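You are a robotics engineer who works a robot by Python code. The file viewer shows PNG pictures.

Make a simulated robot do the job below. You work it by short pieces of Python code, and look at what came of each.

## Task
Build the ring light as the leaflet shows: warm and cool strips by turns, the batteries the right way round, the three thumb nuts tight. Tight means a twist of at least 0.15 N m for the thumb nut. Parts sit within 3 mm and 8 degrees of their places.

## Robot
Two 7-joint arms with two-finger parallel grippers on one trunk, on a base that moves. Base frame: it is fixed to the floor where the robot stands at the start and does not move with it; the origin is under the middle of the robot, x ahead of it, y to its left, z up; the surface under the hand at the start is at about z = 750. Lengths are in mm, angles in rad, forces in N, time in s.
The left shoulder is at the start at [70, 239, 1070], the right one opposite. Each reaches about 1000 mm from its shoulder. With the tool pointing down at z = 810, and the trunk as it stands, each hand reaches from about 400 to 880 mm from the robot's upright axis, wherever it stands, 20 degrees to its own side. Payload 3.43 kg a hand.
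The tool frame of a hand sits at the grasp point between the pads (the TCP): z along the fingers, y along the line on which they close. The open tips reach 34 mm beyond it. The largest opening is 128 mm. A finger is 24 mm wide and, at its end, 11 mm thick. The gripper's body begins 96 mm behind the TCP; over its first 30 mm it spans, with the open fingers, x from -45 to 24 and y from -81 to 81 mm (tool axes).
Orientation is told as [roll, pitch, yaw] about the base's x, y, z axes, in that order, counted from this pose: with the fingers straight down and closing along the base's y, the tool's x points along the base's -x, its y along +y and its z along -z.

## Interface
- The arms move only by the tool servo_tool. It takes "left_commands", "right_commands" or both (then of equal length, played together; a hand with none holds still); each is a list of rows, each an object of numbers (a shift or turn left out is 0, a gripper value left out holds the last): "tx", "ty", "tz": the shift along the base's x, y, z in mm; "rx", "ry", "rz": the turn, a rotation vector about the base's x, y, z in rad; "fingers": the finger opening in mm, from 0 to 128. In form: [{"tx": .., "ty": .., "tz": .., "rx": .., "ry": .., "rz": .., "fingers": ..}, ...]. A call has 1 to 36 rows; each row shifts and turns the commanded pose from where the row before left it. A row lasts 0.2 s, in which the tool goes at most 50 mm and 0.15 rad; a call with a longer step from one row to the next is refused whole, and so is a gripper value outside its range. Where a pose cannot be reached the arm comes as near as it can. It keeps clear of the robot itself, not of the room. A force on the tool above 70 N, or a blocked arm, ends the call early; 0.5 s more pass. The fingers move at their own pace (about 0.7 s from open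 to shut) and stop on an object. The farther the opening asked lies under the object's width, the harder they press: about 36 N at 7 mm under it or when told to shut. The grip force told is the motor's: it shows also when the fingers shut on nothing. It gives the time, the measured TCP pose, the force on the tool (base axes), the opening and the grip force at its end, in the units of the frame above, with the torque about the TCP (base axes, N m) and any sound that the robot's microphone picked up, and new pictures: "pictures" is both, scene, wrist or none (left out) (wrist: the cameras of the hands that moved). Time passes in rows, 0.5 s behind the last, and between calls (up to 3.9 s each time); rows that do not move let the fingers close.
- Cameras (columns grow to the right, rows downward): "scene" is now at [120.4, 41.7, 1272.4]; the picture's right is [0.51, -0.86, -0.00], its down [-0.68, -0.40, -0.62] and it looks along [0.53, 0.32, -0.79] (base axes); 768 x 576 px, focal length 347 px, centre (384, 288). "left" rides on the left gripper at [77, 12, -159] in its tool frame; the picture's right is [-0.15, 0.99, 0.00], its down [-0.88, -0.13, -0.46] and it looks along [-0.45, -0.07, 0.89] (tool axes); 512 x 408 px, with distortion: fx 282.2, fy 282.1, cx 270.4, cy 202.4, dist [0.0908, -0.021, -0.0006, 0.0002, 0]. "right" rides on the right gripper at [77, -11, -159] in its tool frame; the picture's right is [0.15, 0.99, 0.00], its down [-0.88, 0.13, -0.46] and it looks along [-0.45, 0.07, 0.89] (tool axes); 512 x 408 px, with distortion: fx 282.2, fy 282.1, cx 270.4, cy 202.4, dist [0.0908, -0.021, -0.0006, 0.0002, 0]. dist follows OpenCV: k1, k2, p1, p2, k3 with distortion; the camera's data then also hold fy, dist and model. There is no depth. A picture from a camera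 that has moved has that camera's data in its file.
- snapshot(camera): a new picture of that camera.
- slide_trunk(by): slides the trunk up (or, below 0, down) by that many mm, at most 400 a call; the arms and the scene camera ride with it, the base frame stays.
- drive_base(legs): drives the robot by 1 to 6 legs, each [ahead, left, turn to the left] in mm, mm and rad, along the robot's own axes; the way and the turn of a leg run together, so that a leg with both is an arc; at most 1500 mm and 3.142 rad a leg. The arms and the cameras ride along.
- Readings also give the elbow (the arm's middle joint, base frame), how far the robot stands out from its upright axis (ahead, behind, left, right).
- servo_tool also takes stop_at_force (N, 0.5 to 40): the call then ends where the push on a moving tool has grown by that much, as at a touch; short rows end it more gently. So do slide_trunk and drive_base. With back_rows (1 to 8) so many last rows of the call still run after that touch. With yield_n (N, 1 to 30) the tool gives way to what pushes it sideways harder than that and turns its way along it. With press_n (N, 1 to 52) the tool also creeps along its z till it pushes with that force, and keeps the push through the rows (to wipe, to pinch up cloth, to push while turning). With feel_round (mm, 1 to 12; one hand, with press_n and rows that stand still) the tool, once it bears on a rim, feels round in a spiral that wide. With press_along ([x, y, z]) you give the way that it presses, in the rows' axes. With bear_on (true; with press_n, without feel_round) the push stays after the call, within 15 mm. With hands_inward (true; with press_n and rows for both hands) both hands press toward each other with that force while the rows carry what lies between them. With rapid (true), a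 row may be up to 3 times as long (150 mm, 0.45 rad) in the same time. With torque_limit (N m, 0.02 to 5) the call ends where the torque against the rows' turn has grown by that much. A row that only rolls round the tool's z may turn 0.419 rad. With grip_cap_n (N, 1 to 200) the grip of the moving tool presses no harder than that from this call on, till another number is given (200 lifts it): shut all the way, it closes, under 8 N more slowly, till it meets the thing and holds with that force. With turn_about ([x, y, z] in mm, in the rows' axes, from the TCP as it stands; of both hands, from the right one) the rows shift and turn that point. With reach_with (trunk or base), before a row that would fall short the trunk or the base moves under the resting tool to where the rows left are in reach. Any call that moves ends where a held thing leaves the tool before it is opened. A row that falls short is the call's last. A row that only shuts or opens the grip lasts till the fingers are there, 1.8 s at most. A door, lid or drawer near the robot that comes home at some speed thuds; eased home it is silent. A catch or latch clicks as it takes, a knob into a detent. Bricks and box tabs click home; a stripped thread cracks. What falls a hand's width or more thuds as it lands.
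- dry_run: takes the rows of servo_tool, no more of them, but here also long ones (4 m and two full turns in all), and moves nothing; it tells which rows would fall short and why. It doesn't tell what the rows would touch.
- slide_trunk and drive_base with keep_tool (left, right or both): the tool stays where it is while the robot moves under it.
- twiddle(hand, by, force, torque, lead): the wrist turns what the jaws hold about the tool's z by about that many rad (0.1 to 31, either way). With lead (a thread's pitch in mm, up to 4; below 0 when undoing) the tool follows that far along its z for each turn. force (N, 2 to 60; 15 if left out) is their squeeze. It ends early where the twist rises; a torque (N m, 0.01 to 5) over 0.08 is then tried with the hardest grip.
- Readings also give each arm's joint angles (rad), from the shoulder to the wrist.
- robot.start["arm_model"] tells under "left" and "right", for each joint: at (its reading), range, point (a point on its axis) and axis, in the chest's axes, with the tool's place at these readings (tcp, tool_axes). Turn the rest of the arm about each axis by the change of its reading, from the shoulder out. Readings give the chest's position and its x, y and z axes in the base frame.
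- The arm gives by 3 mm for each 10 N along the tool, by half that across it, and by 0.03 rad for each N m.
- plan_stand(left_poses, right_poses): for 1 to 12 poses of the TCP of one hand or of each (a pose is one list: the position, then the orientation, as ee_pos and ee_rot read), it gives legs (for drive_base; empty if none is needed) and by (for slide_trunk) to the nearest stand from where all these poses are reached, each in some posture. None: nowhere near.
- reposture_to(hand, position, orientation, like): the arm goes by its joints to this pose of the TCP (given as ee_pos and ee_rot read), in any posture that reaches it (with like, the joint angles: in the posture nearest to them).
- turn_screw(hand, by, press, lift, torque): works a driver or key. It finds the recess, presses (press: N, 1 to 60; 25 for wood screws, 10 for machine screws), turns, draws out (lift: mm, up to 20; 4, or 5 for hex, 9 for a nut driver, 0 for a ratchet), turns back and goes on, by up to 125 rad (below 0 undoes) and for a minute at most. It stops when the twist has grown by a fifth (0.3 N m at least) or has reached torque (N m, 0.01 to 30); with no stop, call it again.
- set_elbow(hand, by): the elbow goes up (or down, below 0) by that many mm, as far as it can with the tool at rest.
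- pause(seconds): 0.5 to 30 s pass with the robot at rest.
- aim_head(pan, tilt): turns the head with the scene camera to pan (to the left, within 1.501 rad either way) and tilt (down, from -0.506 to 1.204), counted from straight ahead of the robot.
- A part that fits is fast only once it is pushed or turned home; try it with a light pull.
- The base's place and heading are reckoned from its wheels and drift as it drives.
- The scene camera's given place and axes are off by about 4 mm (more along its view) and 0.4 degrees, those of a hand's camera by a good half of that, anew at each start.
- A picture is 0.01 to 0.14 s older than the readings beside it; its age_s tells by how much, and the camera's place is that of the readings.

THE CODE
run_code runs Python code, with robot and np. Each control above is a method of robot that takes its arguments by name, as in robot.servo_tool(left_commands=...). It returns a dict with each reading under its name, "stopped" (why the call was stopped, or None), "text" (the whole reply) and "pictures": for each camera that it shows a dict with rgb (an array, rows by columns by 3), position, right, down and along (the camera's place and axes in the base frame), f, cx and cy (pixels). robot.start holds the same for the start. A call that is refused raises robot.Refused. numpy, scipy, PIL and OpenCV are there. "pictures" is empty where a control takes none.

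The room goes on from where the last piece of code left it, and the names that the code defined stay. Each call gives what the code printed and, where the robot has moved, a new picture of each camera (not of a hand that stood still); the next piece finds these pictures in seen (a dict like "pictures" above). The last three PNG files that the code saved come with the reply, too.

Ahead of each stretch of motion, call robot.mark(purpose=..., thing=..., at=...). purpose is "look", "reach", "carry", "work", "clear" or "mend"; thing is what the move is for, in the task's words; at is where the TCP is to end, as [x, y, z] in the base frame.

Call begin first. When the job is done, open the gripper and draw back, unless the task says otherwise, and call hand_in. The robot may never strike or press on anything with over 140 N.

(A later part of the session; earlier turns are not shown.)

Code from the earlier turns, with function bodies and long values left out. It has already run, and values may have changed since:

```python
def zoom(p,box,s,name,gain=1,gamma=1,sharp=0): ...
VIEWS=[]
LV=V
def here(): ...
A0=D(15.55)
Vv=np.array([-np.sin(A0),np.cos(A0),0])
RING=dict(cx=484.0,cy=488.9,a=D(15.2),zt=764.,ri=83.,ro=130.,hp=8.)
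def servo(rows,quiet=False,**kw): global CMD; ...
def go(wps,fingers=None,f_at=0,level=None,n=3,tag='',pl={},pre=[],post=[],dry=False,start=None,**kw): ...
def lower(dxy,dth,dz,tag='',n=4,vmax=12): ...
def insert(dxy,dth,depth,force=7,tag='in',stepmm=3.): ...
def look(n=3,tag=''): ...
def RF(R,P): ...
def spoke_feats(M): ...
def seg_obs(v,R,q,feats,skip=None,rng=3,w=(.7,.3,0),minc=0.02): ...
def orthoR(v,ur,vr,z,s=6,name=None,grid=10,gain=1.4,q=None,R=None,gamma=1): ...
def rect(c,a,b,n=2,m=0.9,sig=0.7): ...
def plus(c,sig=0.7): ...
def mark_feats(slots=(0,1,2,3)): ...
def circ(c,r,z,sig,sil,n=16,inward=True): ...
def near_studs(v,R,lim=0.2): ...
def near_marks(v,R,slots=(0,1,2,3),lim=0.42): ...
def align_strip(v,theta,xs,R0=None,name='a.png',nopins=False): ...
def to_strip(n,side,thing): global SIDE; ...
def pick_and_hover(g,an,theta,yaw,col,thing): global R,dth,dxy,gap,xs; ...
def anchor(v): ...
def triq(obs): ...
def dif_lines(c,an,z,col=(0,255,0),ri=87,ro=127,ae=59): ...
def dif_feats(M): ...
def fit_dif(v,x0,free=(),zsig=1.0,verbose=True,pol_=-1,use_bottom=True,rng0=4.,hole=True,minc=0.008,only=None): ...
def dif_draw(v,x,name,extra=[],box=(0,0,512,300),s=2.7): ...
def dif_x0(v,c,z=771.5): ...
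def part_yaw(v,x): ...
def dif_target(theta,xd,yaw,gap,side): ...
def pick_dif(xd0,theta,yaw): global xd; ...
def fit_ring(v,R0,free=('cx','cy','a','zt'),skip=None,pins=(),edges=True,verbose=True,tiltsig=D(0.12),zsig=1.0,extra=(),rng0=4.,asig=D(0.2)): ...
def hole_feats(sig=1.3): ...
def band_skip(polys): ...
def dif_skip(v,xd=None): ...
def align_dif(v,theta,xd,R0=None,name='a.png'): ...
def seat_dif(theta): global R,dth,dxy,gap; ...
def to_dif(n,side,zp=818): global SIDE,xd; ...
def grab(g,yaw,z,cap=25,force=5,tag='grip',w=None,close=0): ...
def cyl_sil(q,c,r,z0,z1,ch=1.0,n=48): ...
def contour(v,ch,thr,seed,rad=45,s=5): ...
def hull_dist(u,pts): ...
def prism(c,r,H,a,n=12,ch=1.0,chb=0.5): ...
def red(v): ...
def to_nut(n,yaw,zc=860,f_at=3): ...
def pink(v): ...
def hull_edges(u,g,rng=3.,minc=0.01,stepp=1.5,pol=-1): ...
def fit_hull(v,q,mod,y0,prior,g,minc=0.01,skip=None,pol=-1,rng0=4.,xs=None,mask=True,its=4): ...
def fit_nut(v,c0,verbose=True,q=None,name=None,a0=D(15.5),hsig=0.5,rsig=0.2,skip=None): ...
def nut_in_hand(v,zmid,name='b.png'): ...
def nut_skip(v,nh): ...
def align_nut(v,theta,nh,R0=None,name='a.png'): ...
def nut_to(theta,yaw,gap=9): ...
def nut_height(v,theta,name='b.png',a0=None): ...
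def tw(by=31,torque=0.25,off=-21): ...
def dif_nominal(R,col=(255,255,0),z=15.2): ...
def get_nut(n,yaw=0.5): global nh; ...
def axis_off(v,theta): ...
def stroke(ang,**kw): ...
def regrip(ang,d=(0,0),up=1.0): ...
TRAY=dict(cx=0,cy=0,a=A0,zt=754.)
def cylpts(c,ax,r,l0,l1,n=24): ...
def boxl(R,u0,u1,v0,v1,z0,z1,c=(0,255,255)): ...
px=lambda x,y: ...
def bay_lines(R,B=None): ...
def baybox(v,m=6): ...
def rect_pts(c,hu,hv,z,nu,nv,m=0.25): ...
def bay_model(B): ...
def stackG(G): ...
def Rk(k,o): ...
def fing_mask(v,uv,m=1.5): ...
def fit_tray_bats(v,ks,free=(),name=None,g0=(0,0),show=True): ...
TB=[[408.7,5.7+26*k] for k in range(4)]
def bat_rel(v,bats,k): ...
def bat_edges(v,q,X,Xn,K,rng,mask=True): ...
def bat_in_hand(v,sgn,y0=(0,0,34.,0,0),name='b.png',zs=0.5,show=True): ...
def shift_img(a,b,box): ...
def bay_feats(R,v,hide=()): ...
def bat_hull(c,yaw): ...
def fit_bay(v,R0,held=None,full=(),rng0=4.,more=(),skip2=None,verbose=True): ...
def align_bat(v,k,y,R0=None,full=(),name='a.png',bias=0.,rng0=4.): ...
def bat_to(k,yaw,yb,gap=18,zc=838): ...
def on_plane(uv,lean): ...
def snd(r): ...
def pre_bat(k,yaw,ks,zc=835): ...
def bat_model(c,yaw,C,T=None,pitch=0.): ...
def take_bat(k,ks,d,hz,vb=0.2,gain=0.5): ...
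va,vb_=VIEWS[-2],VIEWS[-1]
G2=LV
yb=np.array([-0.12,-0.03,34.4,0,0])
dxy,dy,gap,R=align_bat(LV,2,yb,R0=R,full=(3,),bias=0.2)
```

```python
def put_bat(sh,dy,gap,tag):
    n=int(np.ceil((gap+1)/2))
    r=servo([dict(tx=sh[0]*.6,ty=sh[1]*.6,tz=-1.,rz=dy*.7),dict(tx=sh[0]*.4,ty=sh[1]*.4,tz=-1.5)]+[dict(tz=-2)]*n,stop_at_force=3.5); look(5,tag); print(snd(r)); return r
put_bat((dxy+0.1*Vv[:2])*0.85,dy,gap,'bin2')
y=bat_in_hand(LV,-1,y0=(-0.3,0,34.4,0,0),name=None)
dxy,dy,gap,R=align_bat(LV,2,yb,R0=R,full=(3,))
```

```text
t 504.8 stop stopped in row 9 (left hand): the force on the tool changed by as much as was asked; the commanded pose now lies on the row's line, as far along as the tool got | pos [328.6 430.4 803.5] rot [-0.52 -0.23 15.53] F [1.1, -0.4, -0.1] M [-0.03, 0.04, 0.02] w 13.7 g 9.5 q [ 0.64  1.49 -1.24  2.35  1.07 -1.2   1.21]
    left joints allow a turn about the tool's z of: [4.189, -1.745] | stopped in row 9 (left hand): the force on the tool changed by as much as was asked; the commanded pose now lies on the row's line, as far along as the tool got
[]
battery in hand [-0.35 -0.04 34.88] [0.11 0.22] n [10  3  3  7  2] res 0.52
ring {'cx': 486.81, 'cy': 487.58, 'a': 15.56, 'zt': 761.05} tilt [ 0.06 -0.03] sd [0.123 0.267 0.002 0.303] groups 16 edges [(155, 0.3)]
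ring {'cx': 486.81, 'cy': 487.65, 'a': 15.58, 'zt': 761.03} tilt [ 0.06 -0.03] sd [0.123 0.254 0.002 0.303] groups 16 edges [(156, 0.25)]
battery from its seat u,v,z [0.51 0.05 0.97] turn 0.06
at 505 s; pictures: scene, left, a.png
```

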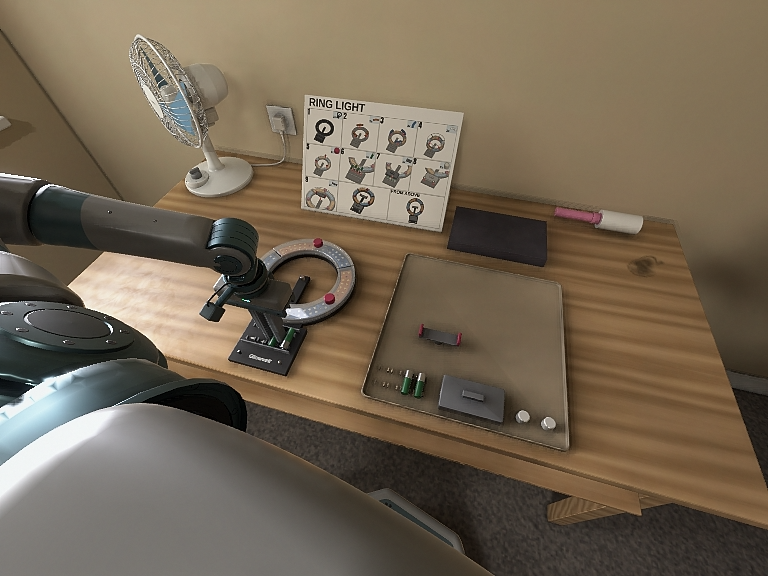

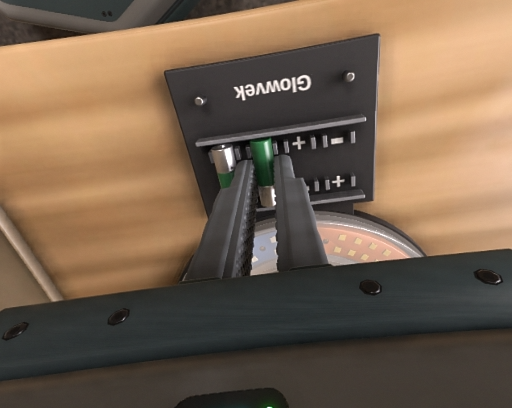

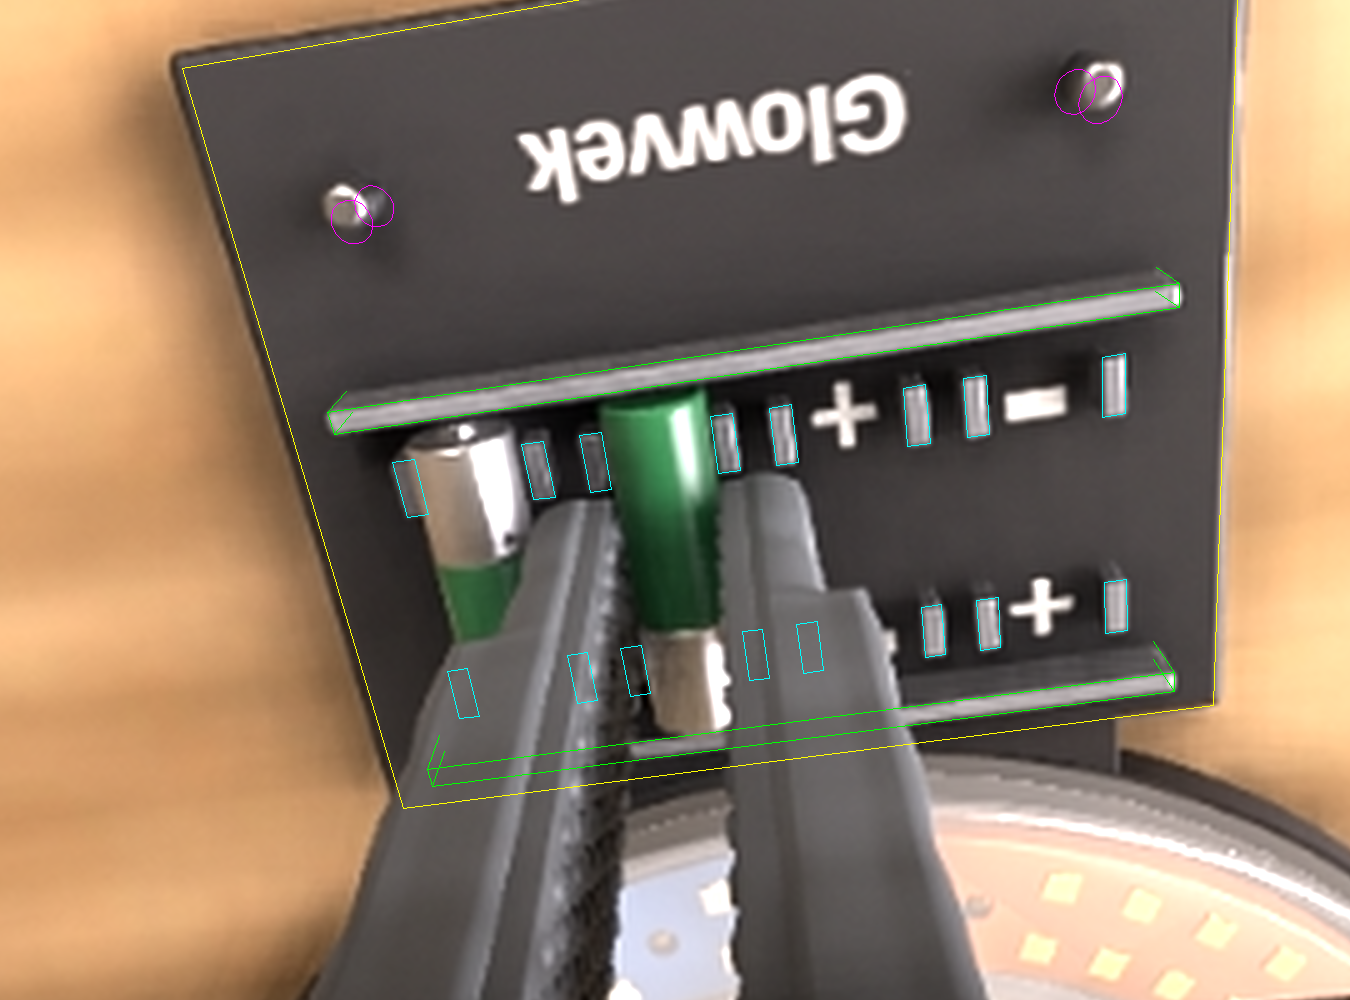

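```python
h=here(); robot.mark(purpose='clear',thing='battery',at=[h[0],h[1],h[2]+30])
servo([dict(fingers=16.8,tx=0.9*Vv[0],ty=0.9*Vv[1]),dict(tz=0)]); look(5,'brel2')
def pre_bat(k,yaw,ks,zc=832,vb=1.0):
    h=here(); g=RF(TRAY,[TB[k][0],TB[k][1]+vb+0.5,0])[:2]
    robot.mark(purpose='reach',thing='battery',at=[g[0],g[1],795])
    go([[h[0],h[1],zc,h[3]],[*g,zc,yaw],[*g,815,yaw]],pl=dict(acc=2.5),post=[dict(tz=0)],n=5,tag='preB%d'%k)
    bats=fit_tray_bats(LV,ks,name='a.png'); return bat_rel(LV,bats,k)
zoom(LV,(190,120,315,220),8,'b.png',1.5)
d,dy,hz=pre_bat(1,A0,[0,1])
```

```text
t 505.4 stop None | pos [328.9 430.5 803.3] rot [-0.52 -0.11 15.53] F [-1.0, -1.5, 0.5] M [-0.04, 0.03, 0.02] w 16.9 g 0.7 q [ 0.64  1.49 -1.24  2.34  1.08 -1.2   1.21]
    left joints allow a turn about the tool's z of: [4.189, -1.745]
t 508.7 stop None | pos [383.8 140.6 814.7] rot [-0.46 -0.11 15.53] F [0.1, -0.1, -0.3] M [0.03, 0.0, -0.04] w 16.8 g 0.1 q [ 0.94  0.66 -1.41  2.35  1.04 -1.73  1.87]
    left joints allow a turn about the tool's z of: [5.411, -1.222]
  err [-1.04 -0.95 -0.3 ] -0.02 rows 11 tilt [-0.41 -0.23]
group [-0.95  0.89 -0.2  -1.19] own [-0.07  0.13  0.03  0.06 -0.12 -0.06] {} n [28, 41] res 0.34
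battery in tool [-0.23  0.34 54.84] shift [0.22 0.23] u,v [0.27 0.17] turn -0.24 tips over middle 21.35
at 509 s; pictures: scene, left, b.png, a.png
```

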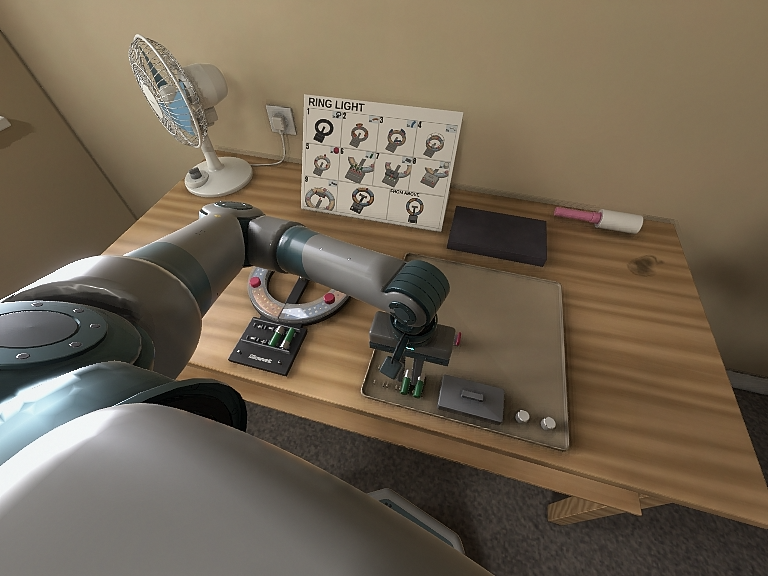

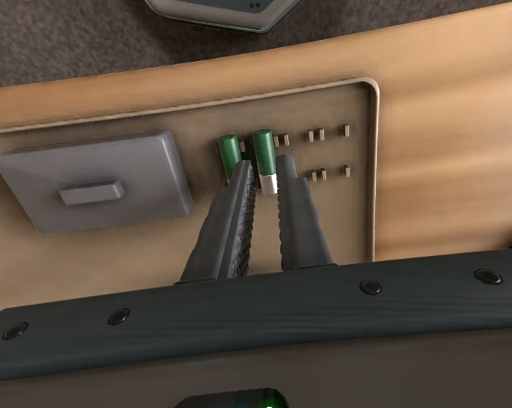

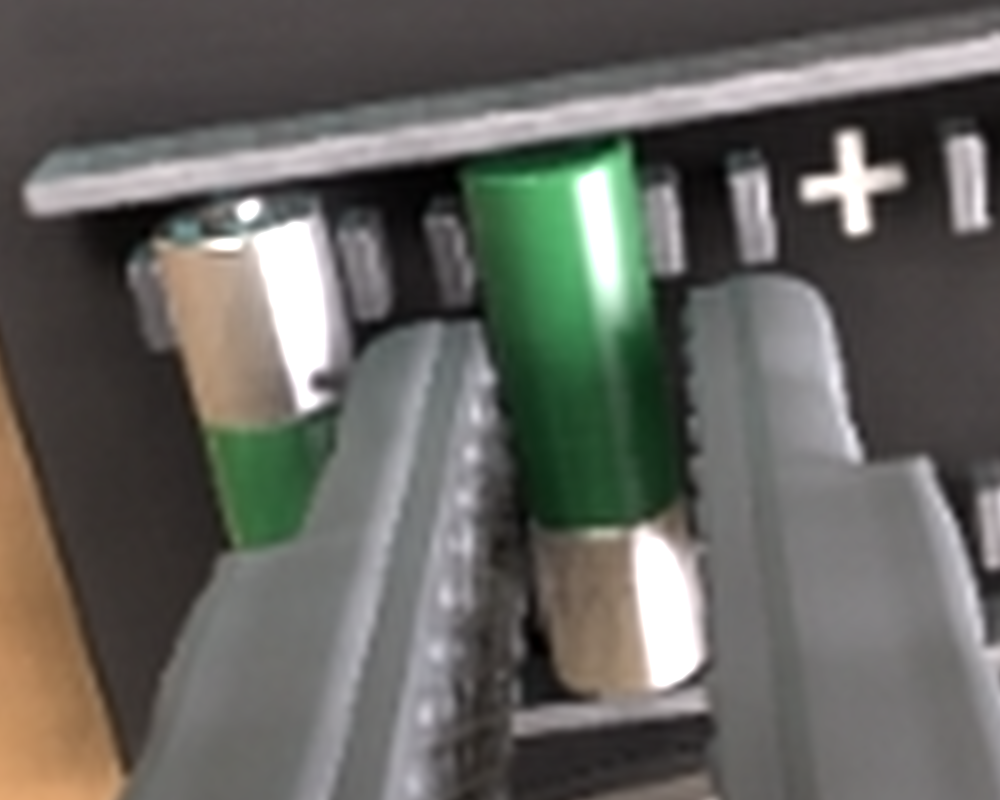

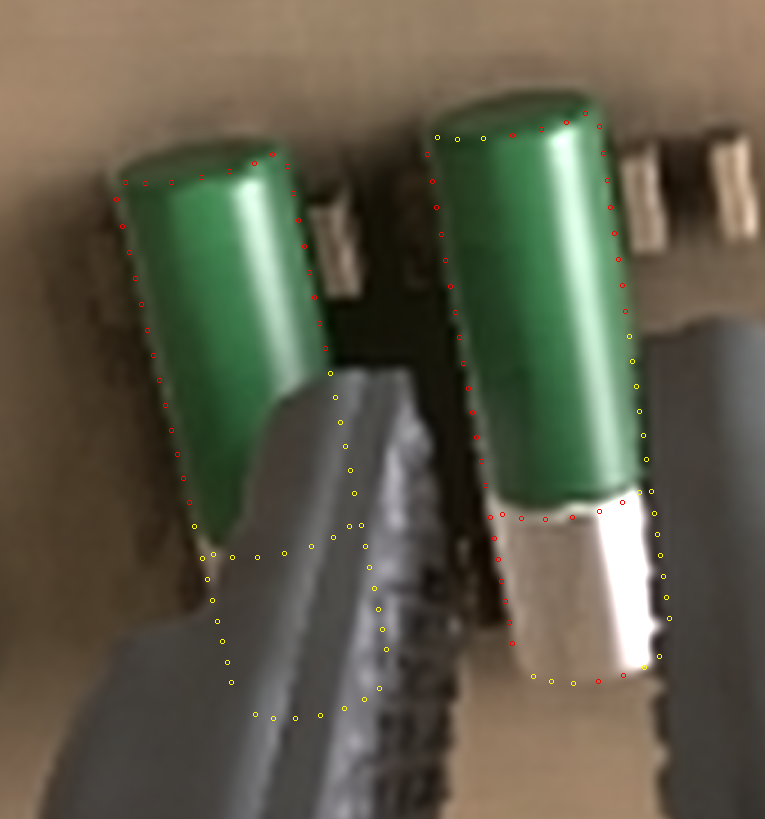

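```python
lower((d+1.0*Vv[:2])*0.9,dy,-(hz-9.5),tag='lowB1',n=5)
bats=fit_tray_bats(LV,[0,1],name='a.png'); d,dy,hz=bat_rel(LV,bats,1)
```

```text
t 509.6 stop None | pos [383.8 142.6 802.6] rot [-0.46 -0.11 15.53] F [0.2, -0.3, -0.5] M [0.01, -0.01, 0.0] w 16.8 g 0.1 q [ 0.92  0.67 -1.42  2.33  1.01 -1.71  1.85]
    left joints allow a turn about the tool's z of: [5.411, -1.396]
  err [ 0.04  0.92 -0.25] 0.24 rows 4 tilt [-0.41 -0.23]
group [-0.47  0.86  0.4  -1.04] own [ 0.12  0.04 -0.02 -0.12 -0.04  0.1 ] {} n [23, 36] res 0.41
battery in tool [-0.1  -1.63 42.61] shift [ 0.57 -1.61] u,v [ 0.12 -1.7 ] turn 0.47 tips over middle 9.1
at 510 s; pictures: scene, left, a.png
```

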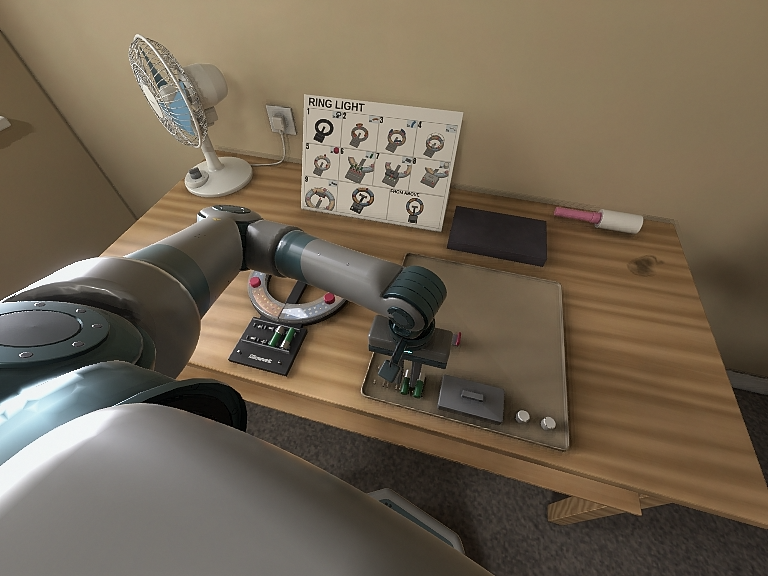

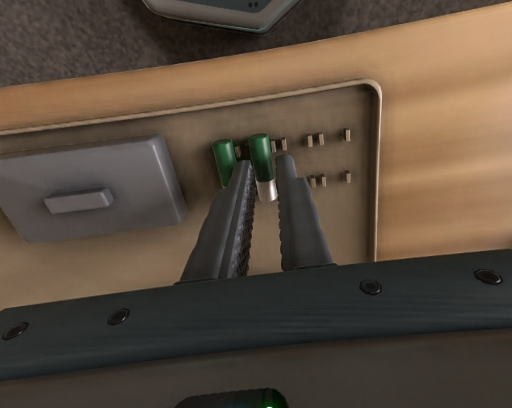

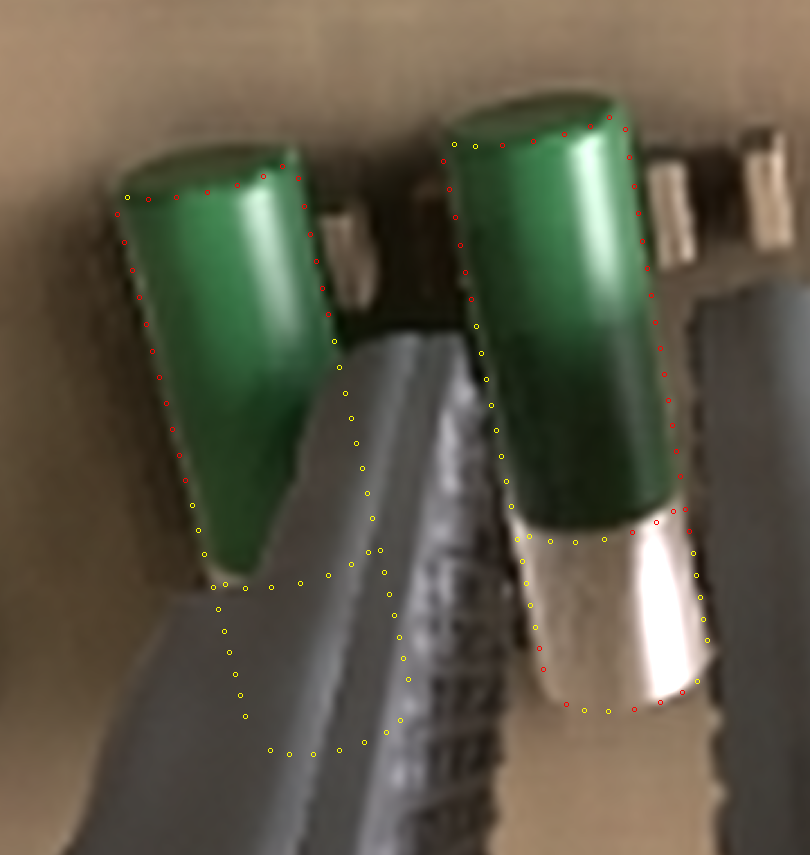

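```python
def take_bat(k,ks,d,hz,vb=1.1,gain=0.8):
    r=insert((d+vb*Vv[:2])*gain,0,hz+3.5,force=4,stepmm=2.5,tag='inB%d'%k)
    bats=fit_tray_bats(LV,ks,name='a.png'); d,dy,hz=bat_rel(LV,bats,k)
    if hz>2.2 or abs(d@Vv[:2])>1.9: return False
    s=(d@Vv[:2])*Vv[:2]*0.6
    servo([dict(tx=s[0],ty=s[1],tz=-1.5),dict(fingers=0)],grip_cap_n=12); look(5,'gripB%d'%k); return True
if take_bat(1,[0,1],d,hz):
    yb=bat_in_hand(LV,-1,y0=(0,0,34.4,0,0))
```

```text
t 511.5 stop stopped in row 7 (left hand): the force on the tool changed by as much as was asked; the commanded pose now lies on the row's line, as far along as the tool got | pos [384.  143.4 796.7] rot [-0.46 -0.11 15.53] F [-0.5, -0.4, -0.8] M [0.02, 0.0, -0.03] w 16.9 g 0.0 q [ 0.9   0.67 -1.43  2.32  0.99 -1.7   1.84]
    left joints allow a turn about the tool's z of: [5.411, -1.396] | stopped in row 7 (left hand): the force on the tool changed by as much as was asked; the commanded pose now lies on the row's line, as far along as the tool got
group [0.55 1.57 0.08 0.33] own [ 0.15 -0.24 -0.03 -0.15  0.25 -0.  ] {} n [23, 25] res 0.37
battery in tool [-0.65 -1.41 35.33] shift [ 1.01 -1.19] u,v [ 0.65 -1.42] turn 0.06 tips over middle 1.82
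t 512.4 stop None | pos [383.6 141.  794.8] rot [-0.46 -0.23 15.41] F [1.3, 0.5, 4.0] M [0.04, 0.01, -0.06] w 13.7 g 10.5 q [ 0.9   0.67 -1.43  2.32  0.99 -1.7   1.84]
    left joints allow a turn about the tool's z of: [5.411, -1.396]
battery in hand [-0.25 -0.14 34.26] [-0.04 -0.11] n [7 3 0 5] res 0.27
at 512 s; pictures: scene, left, a.png, b.png
```

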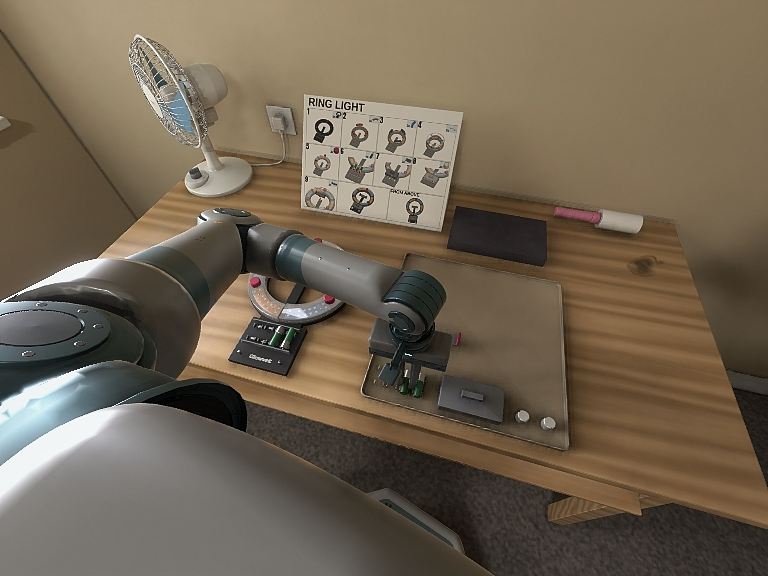

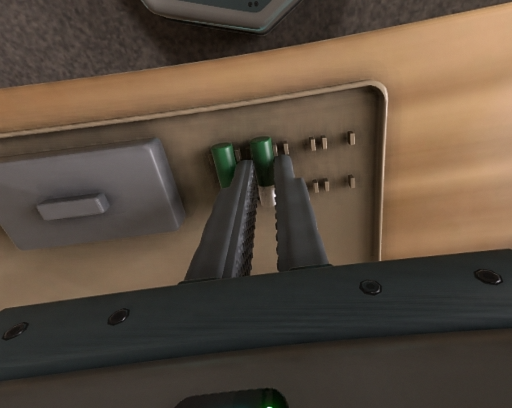

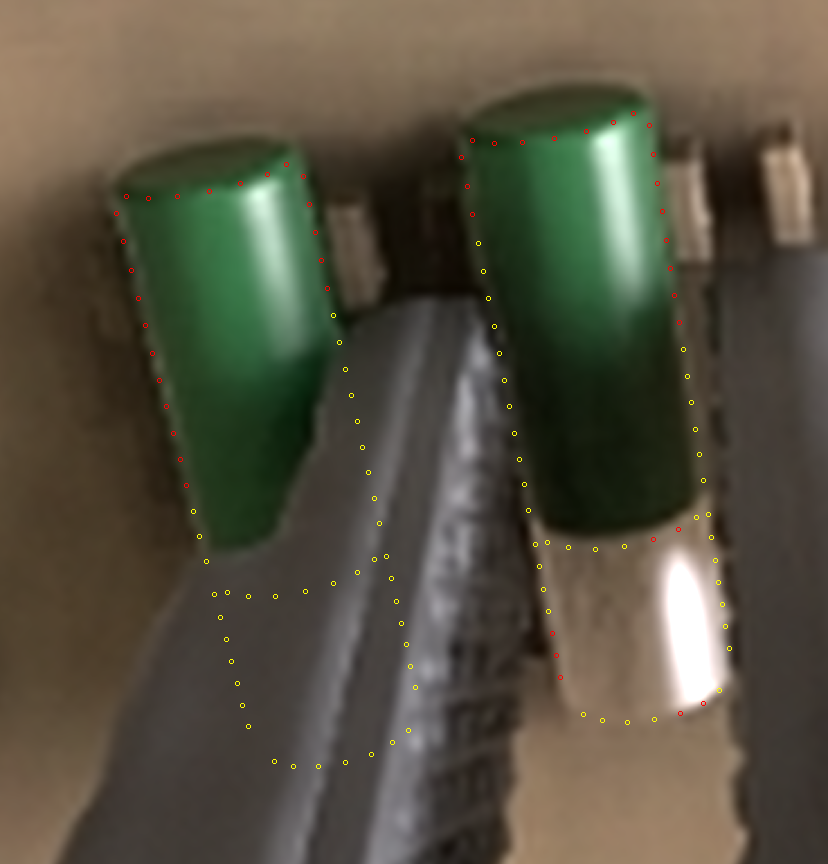

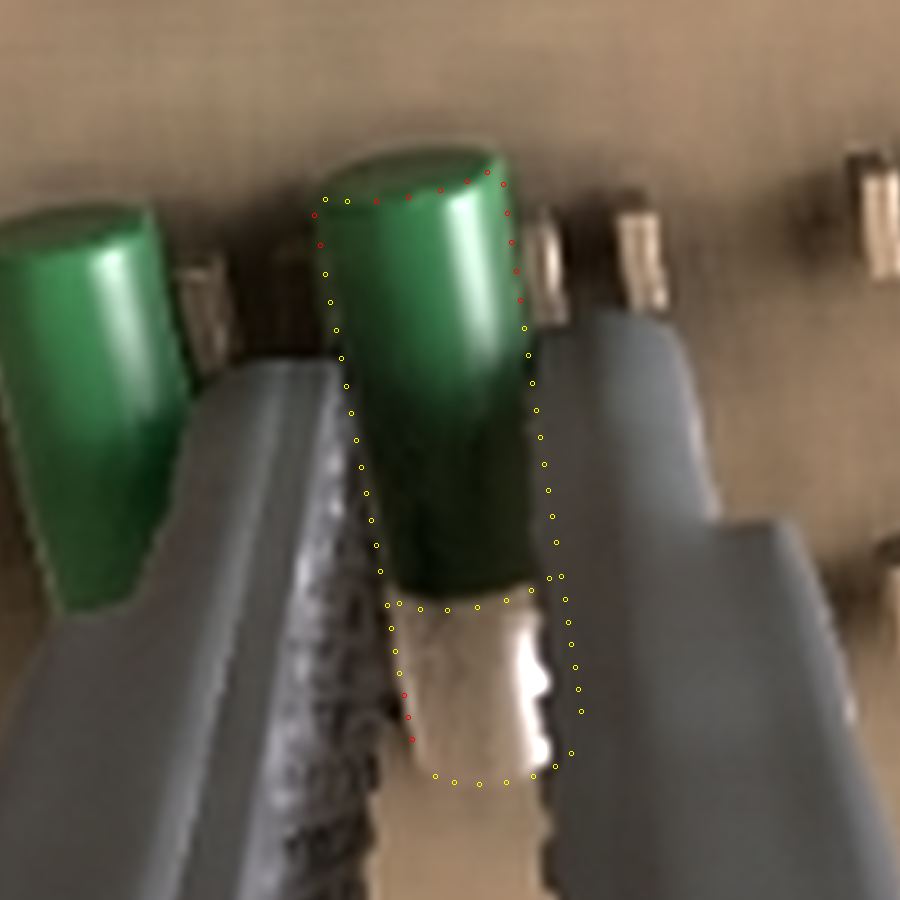

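```python
yb=np.array([-0.05,-0.05,34.4,0,0])
bat_to(1,RING['a']-np.pi,yb,zc=840)
y=bat_in_hand(LV,-1,y0=(0,0,34.4,0,0))
dxy,dy,gap,R=align_bat(LV,1,yb,full=(2,3),bias=-0.2)
```

```text
t 518.9 stop None | pos [319.7 457.2 820.9] rot [  -0.34   -0.29 -164.67] F [0.3, -0.2, 0.2] M [0.01, 0.02, 0.03] w 13.6 g 9.9 q [ 1.05  1.57 -1.63  2.34  1.14 -1.18 -2.01]
    left joints allow a turn about the tool's z of: [0.873, -4.887]
  err [-0.43  1.57 -0.8 ] -0.07 rows 27 tilt [0.26 0.37]
battery in hand [-0.28  0.39 34.4 ] [-1.03 -0.84] n [10  5  5  5  4] res 0.86
ring {'cx': 485.3, 'cy': 486.19, 'a': 15.87, 'zt': 760.49} tilt [-0.03  0.03] sd [0.178 0.371 0.002 0.372] groups 11 edges [(106, 0.3)]
ring {'cx': 485.33, 'cy': 486.09, 'a': 15.84, 'zt': 760.49} tilt [-0.03  0.02] sd [0.176 0.368 0.002 0.382] groups 14 edges [(110, 0.3)]
battery from its seat u,v,z [ 0.54  4.66 18.91] turn 0.51
at 519 s; pictures: scene, left, b.png, a.png
```

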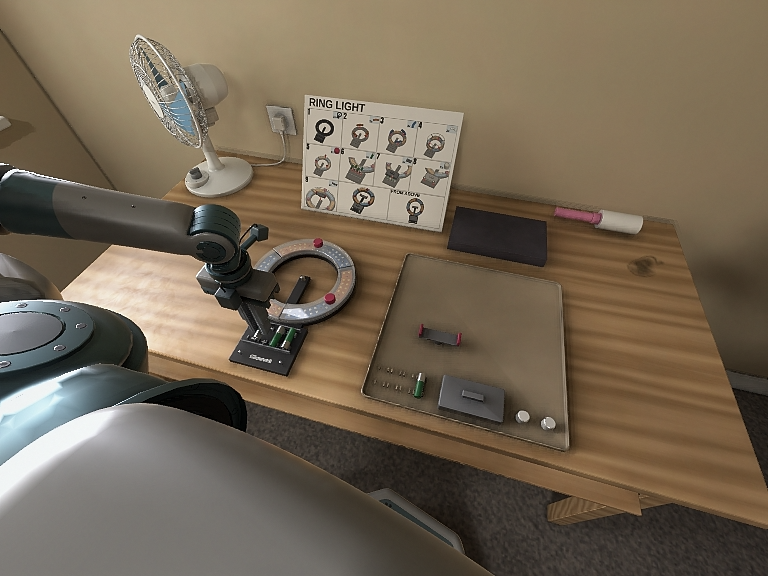

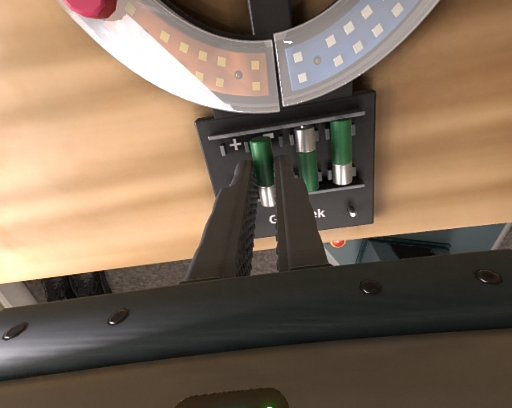

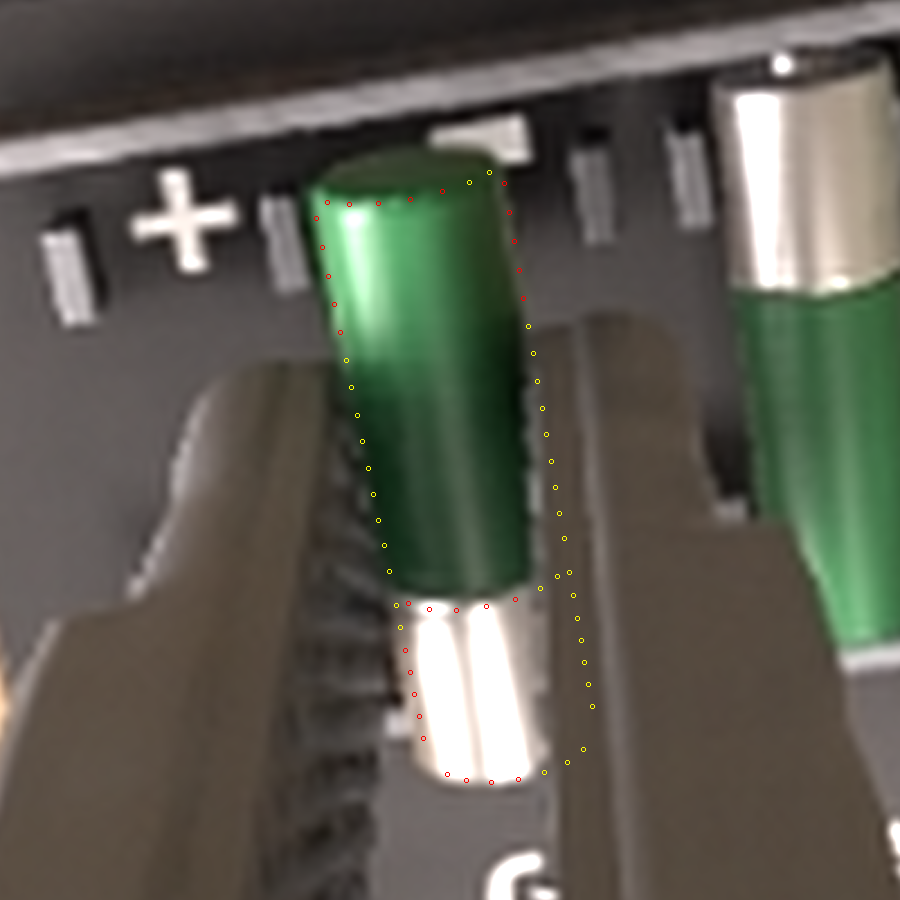

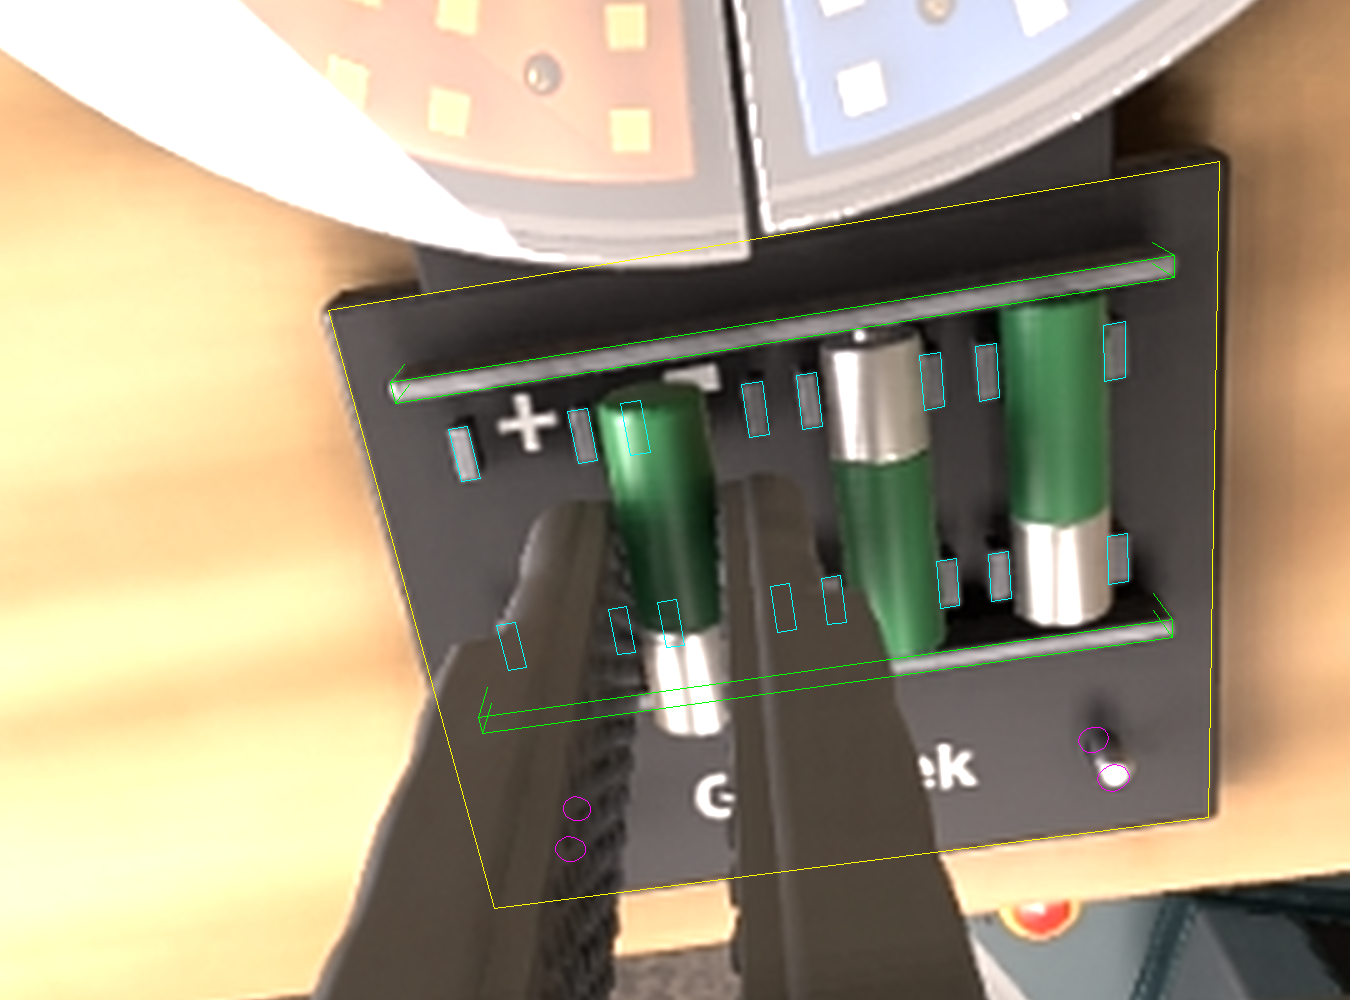

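```python
lower((dxy+0.3*Vv[:2])*0.92,dy*0.7,-(gap-13),tag='blow1',n=5)
dxy,dy,gap,R=align_bat(LV,1,yb,R0=R,full=(2,3),bias=-0.2)
```

```text
t 519.6 stop None | pos [321.2 453.5 815.7] rot [  -0.46   -0.4  -164.73] F [-1.0, 0.1, 0.7] M [0.0, 0.0, 0.02] w 13.6 g 10.3 q [ 1.04  1.55 -1.64  2.34  1.13 -1.17 -2.  ]
    left joints allow a turn about the tool's z of: [0.873, -4.887]
  err [1.06 0.34 0.71] -0.41 rows 3 tilt [0.34 0.51]
ring {'cx': 485.75, 'cy': 486.36, 'a': 15.81, 'zt': 761.23} tilt [-0.03  0.02] sd [0.167 0.356 0.002 0.365] groups 12 edges [(100, 0.3)]
ring {'cx': 485.75, 'cy': 486.35, 'a': 15.81, 'zt': 761.2} tilt [-0.03  0.02] sd [0.166 0.358 0.002 0.358] groups 12 edges [(103, 0.3)]
battery from its seat u,v,z [ 0.42  0.52 13.  ] turn 0.53
at 520 s; pictures: scene, left, a.png
```

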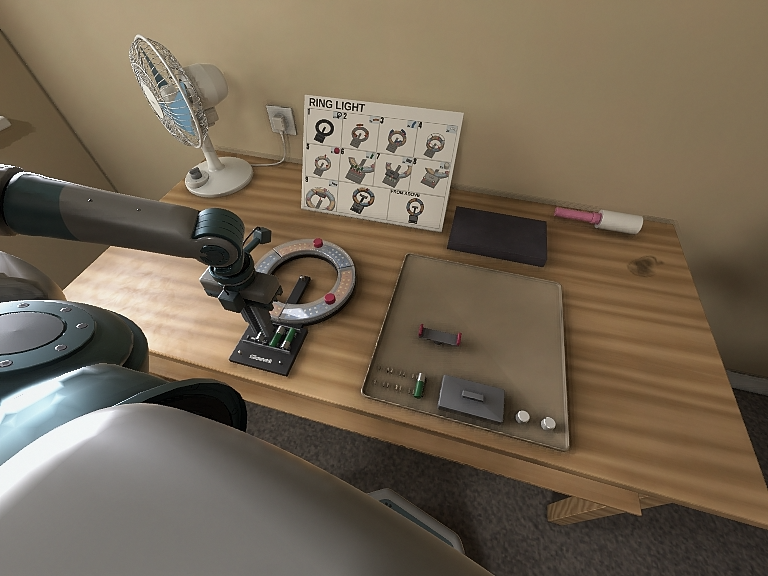

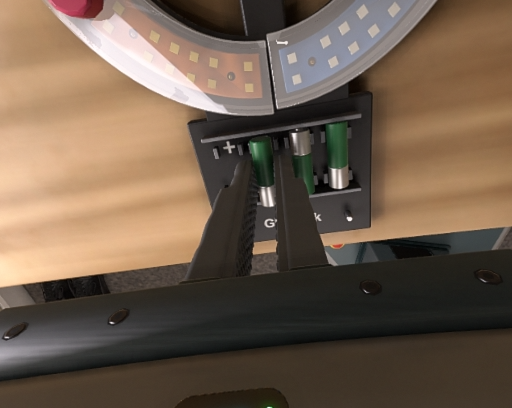

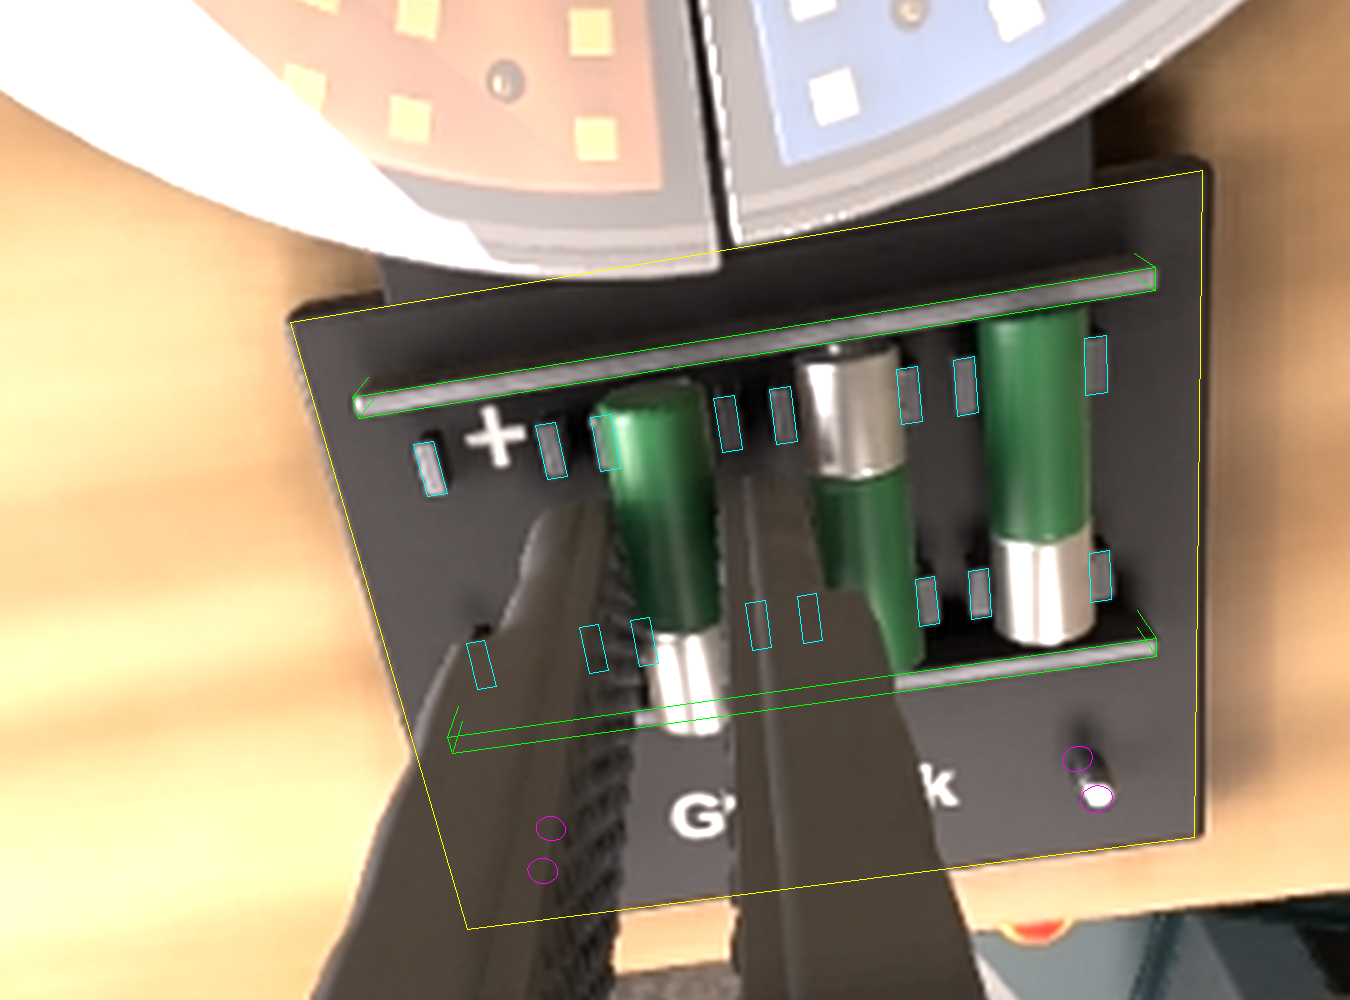

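```python
put_bat((dxy+0.2*Vv[:2])*0.85,dy,gap,'bin1')
dxy,dy,gap,R=align_bat(LV,1,yb,R0=R,full=(2,3))
```

```text
t 521.9 stop stopped in row 9 (left hand): the force on the tool changed by as much as was asked; the commanded pose now lies on the row's line, as far along as the tool got | pos [319.9 451.9 802.9] rot [  -0.4    -0.46 -164.21] F [0.2, 1.5, -0.2] M [0.03, -0.01, 0.0] w 13.6 g 9.7 q [ 1.02  1.53 -1.65  2.32  1.1  -1.15 -1.97]
    left joints allow a turn about the tool's z of: [1.047, -4.887] | stopped in row 9 (left hand): the force on the tool changed by as much as was asked; the commanded pose now lies on the row's line, as far along as the tool got
[]
ring {'cx': 484.73, 'cy': 486.16, 'a': 15.81, 'zt': 760.42} tilt [-0.04  0.03] sd [0.162 0.361 0.002 0.331] groups 12 edges [(96, 0.4)]
ring {'cx': 484.75, 'cy': 486.0, 'a': 15.75, 'zt': 760.46} tilt [-0.03  0.04] sd [0.162 0.348 0.002 0.331] groups 12 edges [(99, 0.31)]
battery from its seat u,v,z [-0.27 -0.79  0.94] turn -0.04
at 522 s; pictures: scene, left, a.png
```

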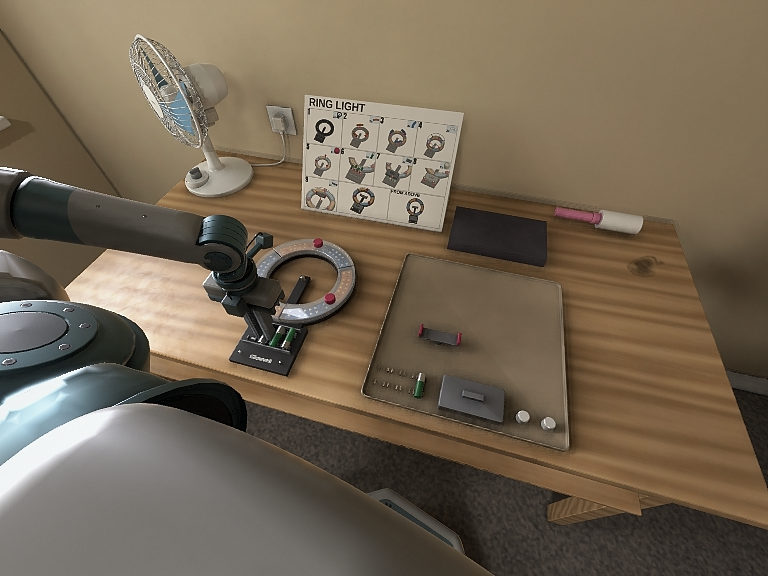

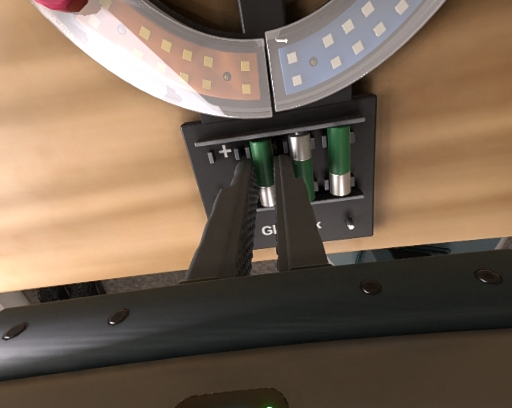

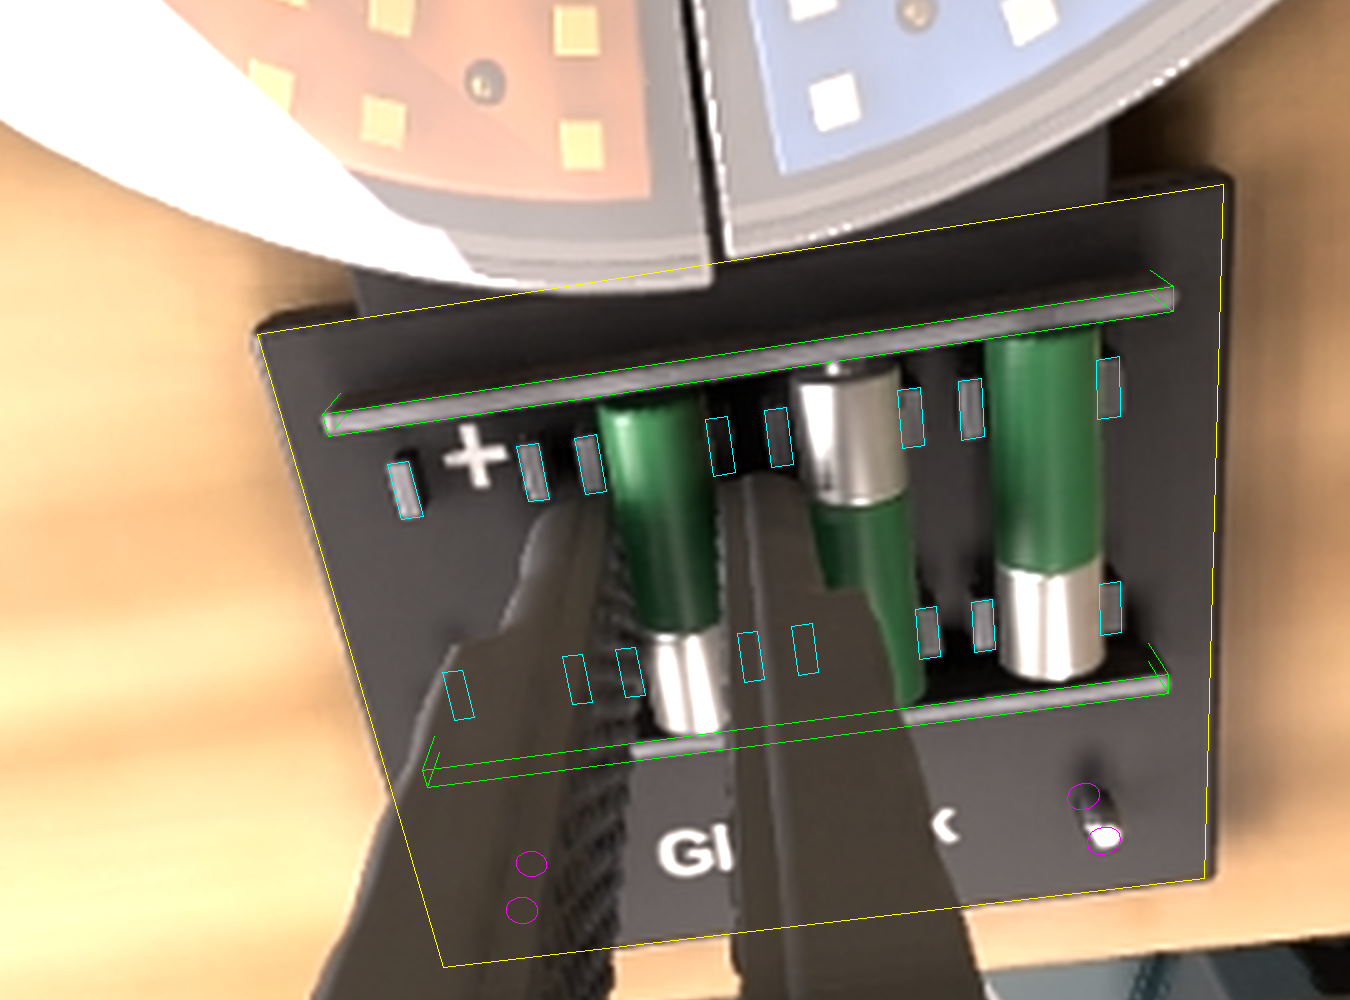

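```python
h=here(); robot.mark(purpose='clear',thing='battery',at=[h[0],h[1],h[2]+30])
servo([dict(fingers=16.8,tx=1.7*Vv[0],ty=1.7*Vv[1]),dict(tz=0)]); look(5,'brel1')
h=here(); g=RF(TRAY,[TB[0][0],TB[0][1]+0.5,0])[:2]; yaw=A0-np.pi
robot.mark(purpose='reach',thing='battery',at=[g[0],g[1],795])
go([[h[0],h[1],832,h[3]],[*g,832,yaw],[*g,810,yaw]],fingers=20,f_at=4,pl=dict(acc=2.5),post=[dict(tz=0)],n=5,tag='preB0')
bats=fit_tray_bats(LV,[0],name='a.png'); d,dy,hz=bat_rel(LV,bats,0)
```

```text
t 522.5 stop None | pos [320.3 453.3 803.3] rot [  -0.4    -0.46 -164.21] F [-0.4, 0.8, 1.2] M [-0.04, 0.01, 0.01] w 16.7 g 0.3 q [ 1.01  1.54 -1.65  2.32  1.1  -1.15 -1.98]
    left joints allow a turn about the tool's z of: [1.047, -4.887]
t 526.0 stop None | pos [388.5 114.7 809.1] rot [  -0.57   -0.4  -164.27] F [-0.3, -1.0, -0.1] M [0.03, -0.04, 0.0] w 19.6 g 0.1 q [ 1.08  0.59 -1.58  2.3   1.08 -1.63 -1.18]
    left joints allow a turn about the tool's z of: [2.269, -4.363]
  err [-3.58 -0.84 -0.9 ] 0.18 rows 12 tilt [0.44 0.54]
group [-0.18  0.81 -0.16  1.28] own [-0.    0.   -0.05] {} n [48] res 0.42
battery in tool [ 3.76  0.32 46.75] shift [3.58 0.81] u,v [ 3.66 -0.17] turn -0.39 tips over middle 13.28
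at 526 s; pictures: scene, left, a.png
```

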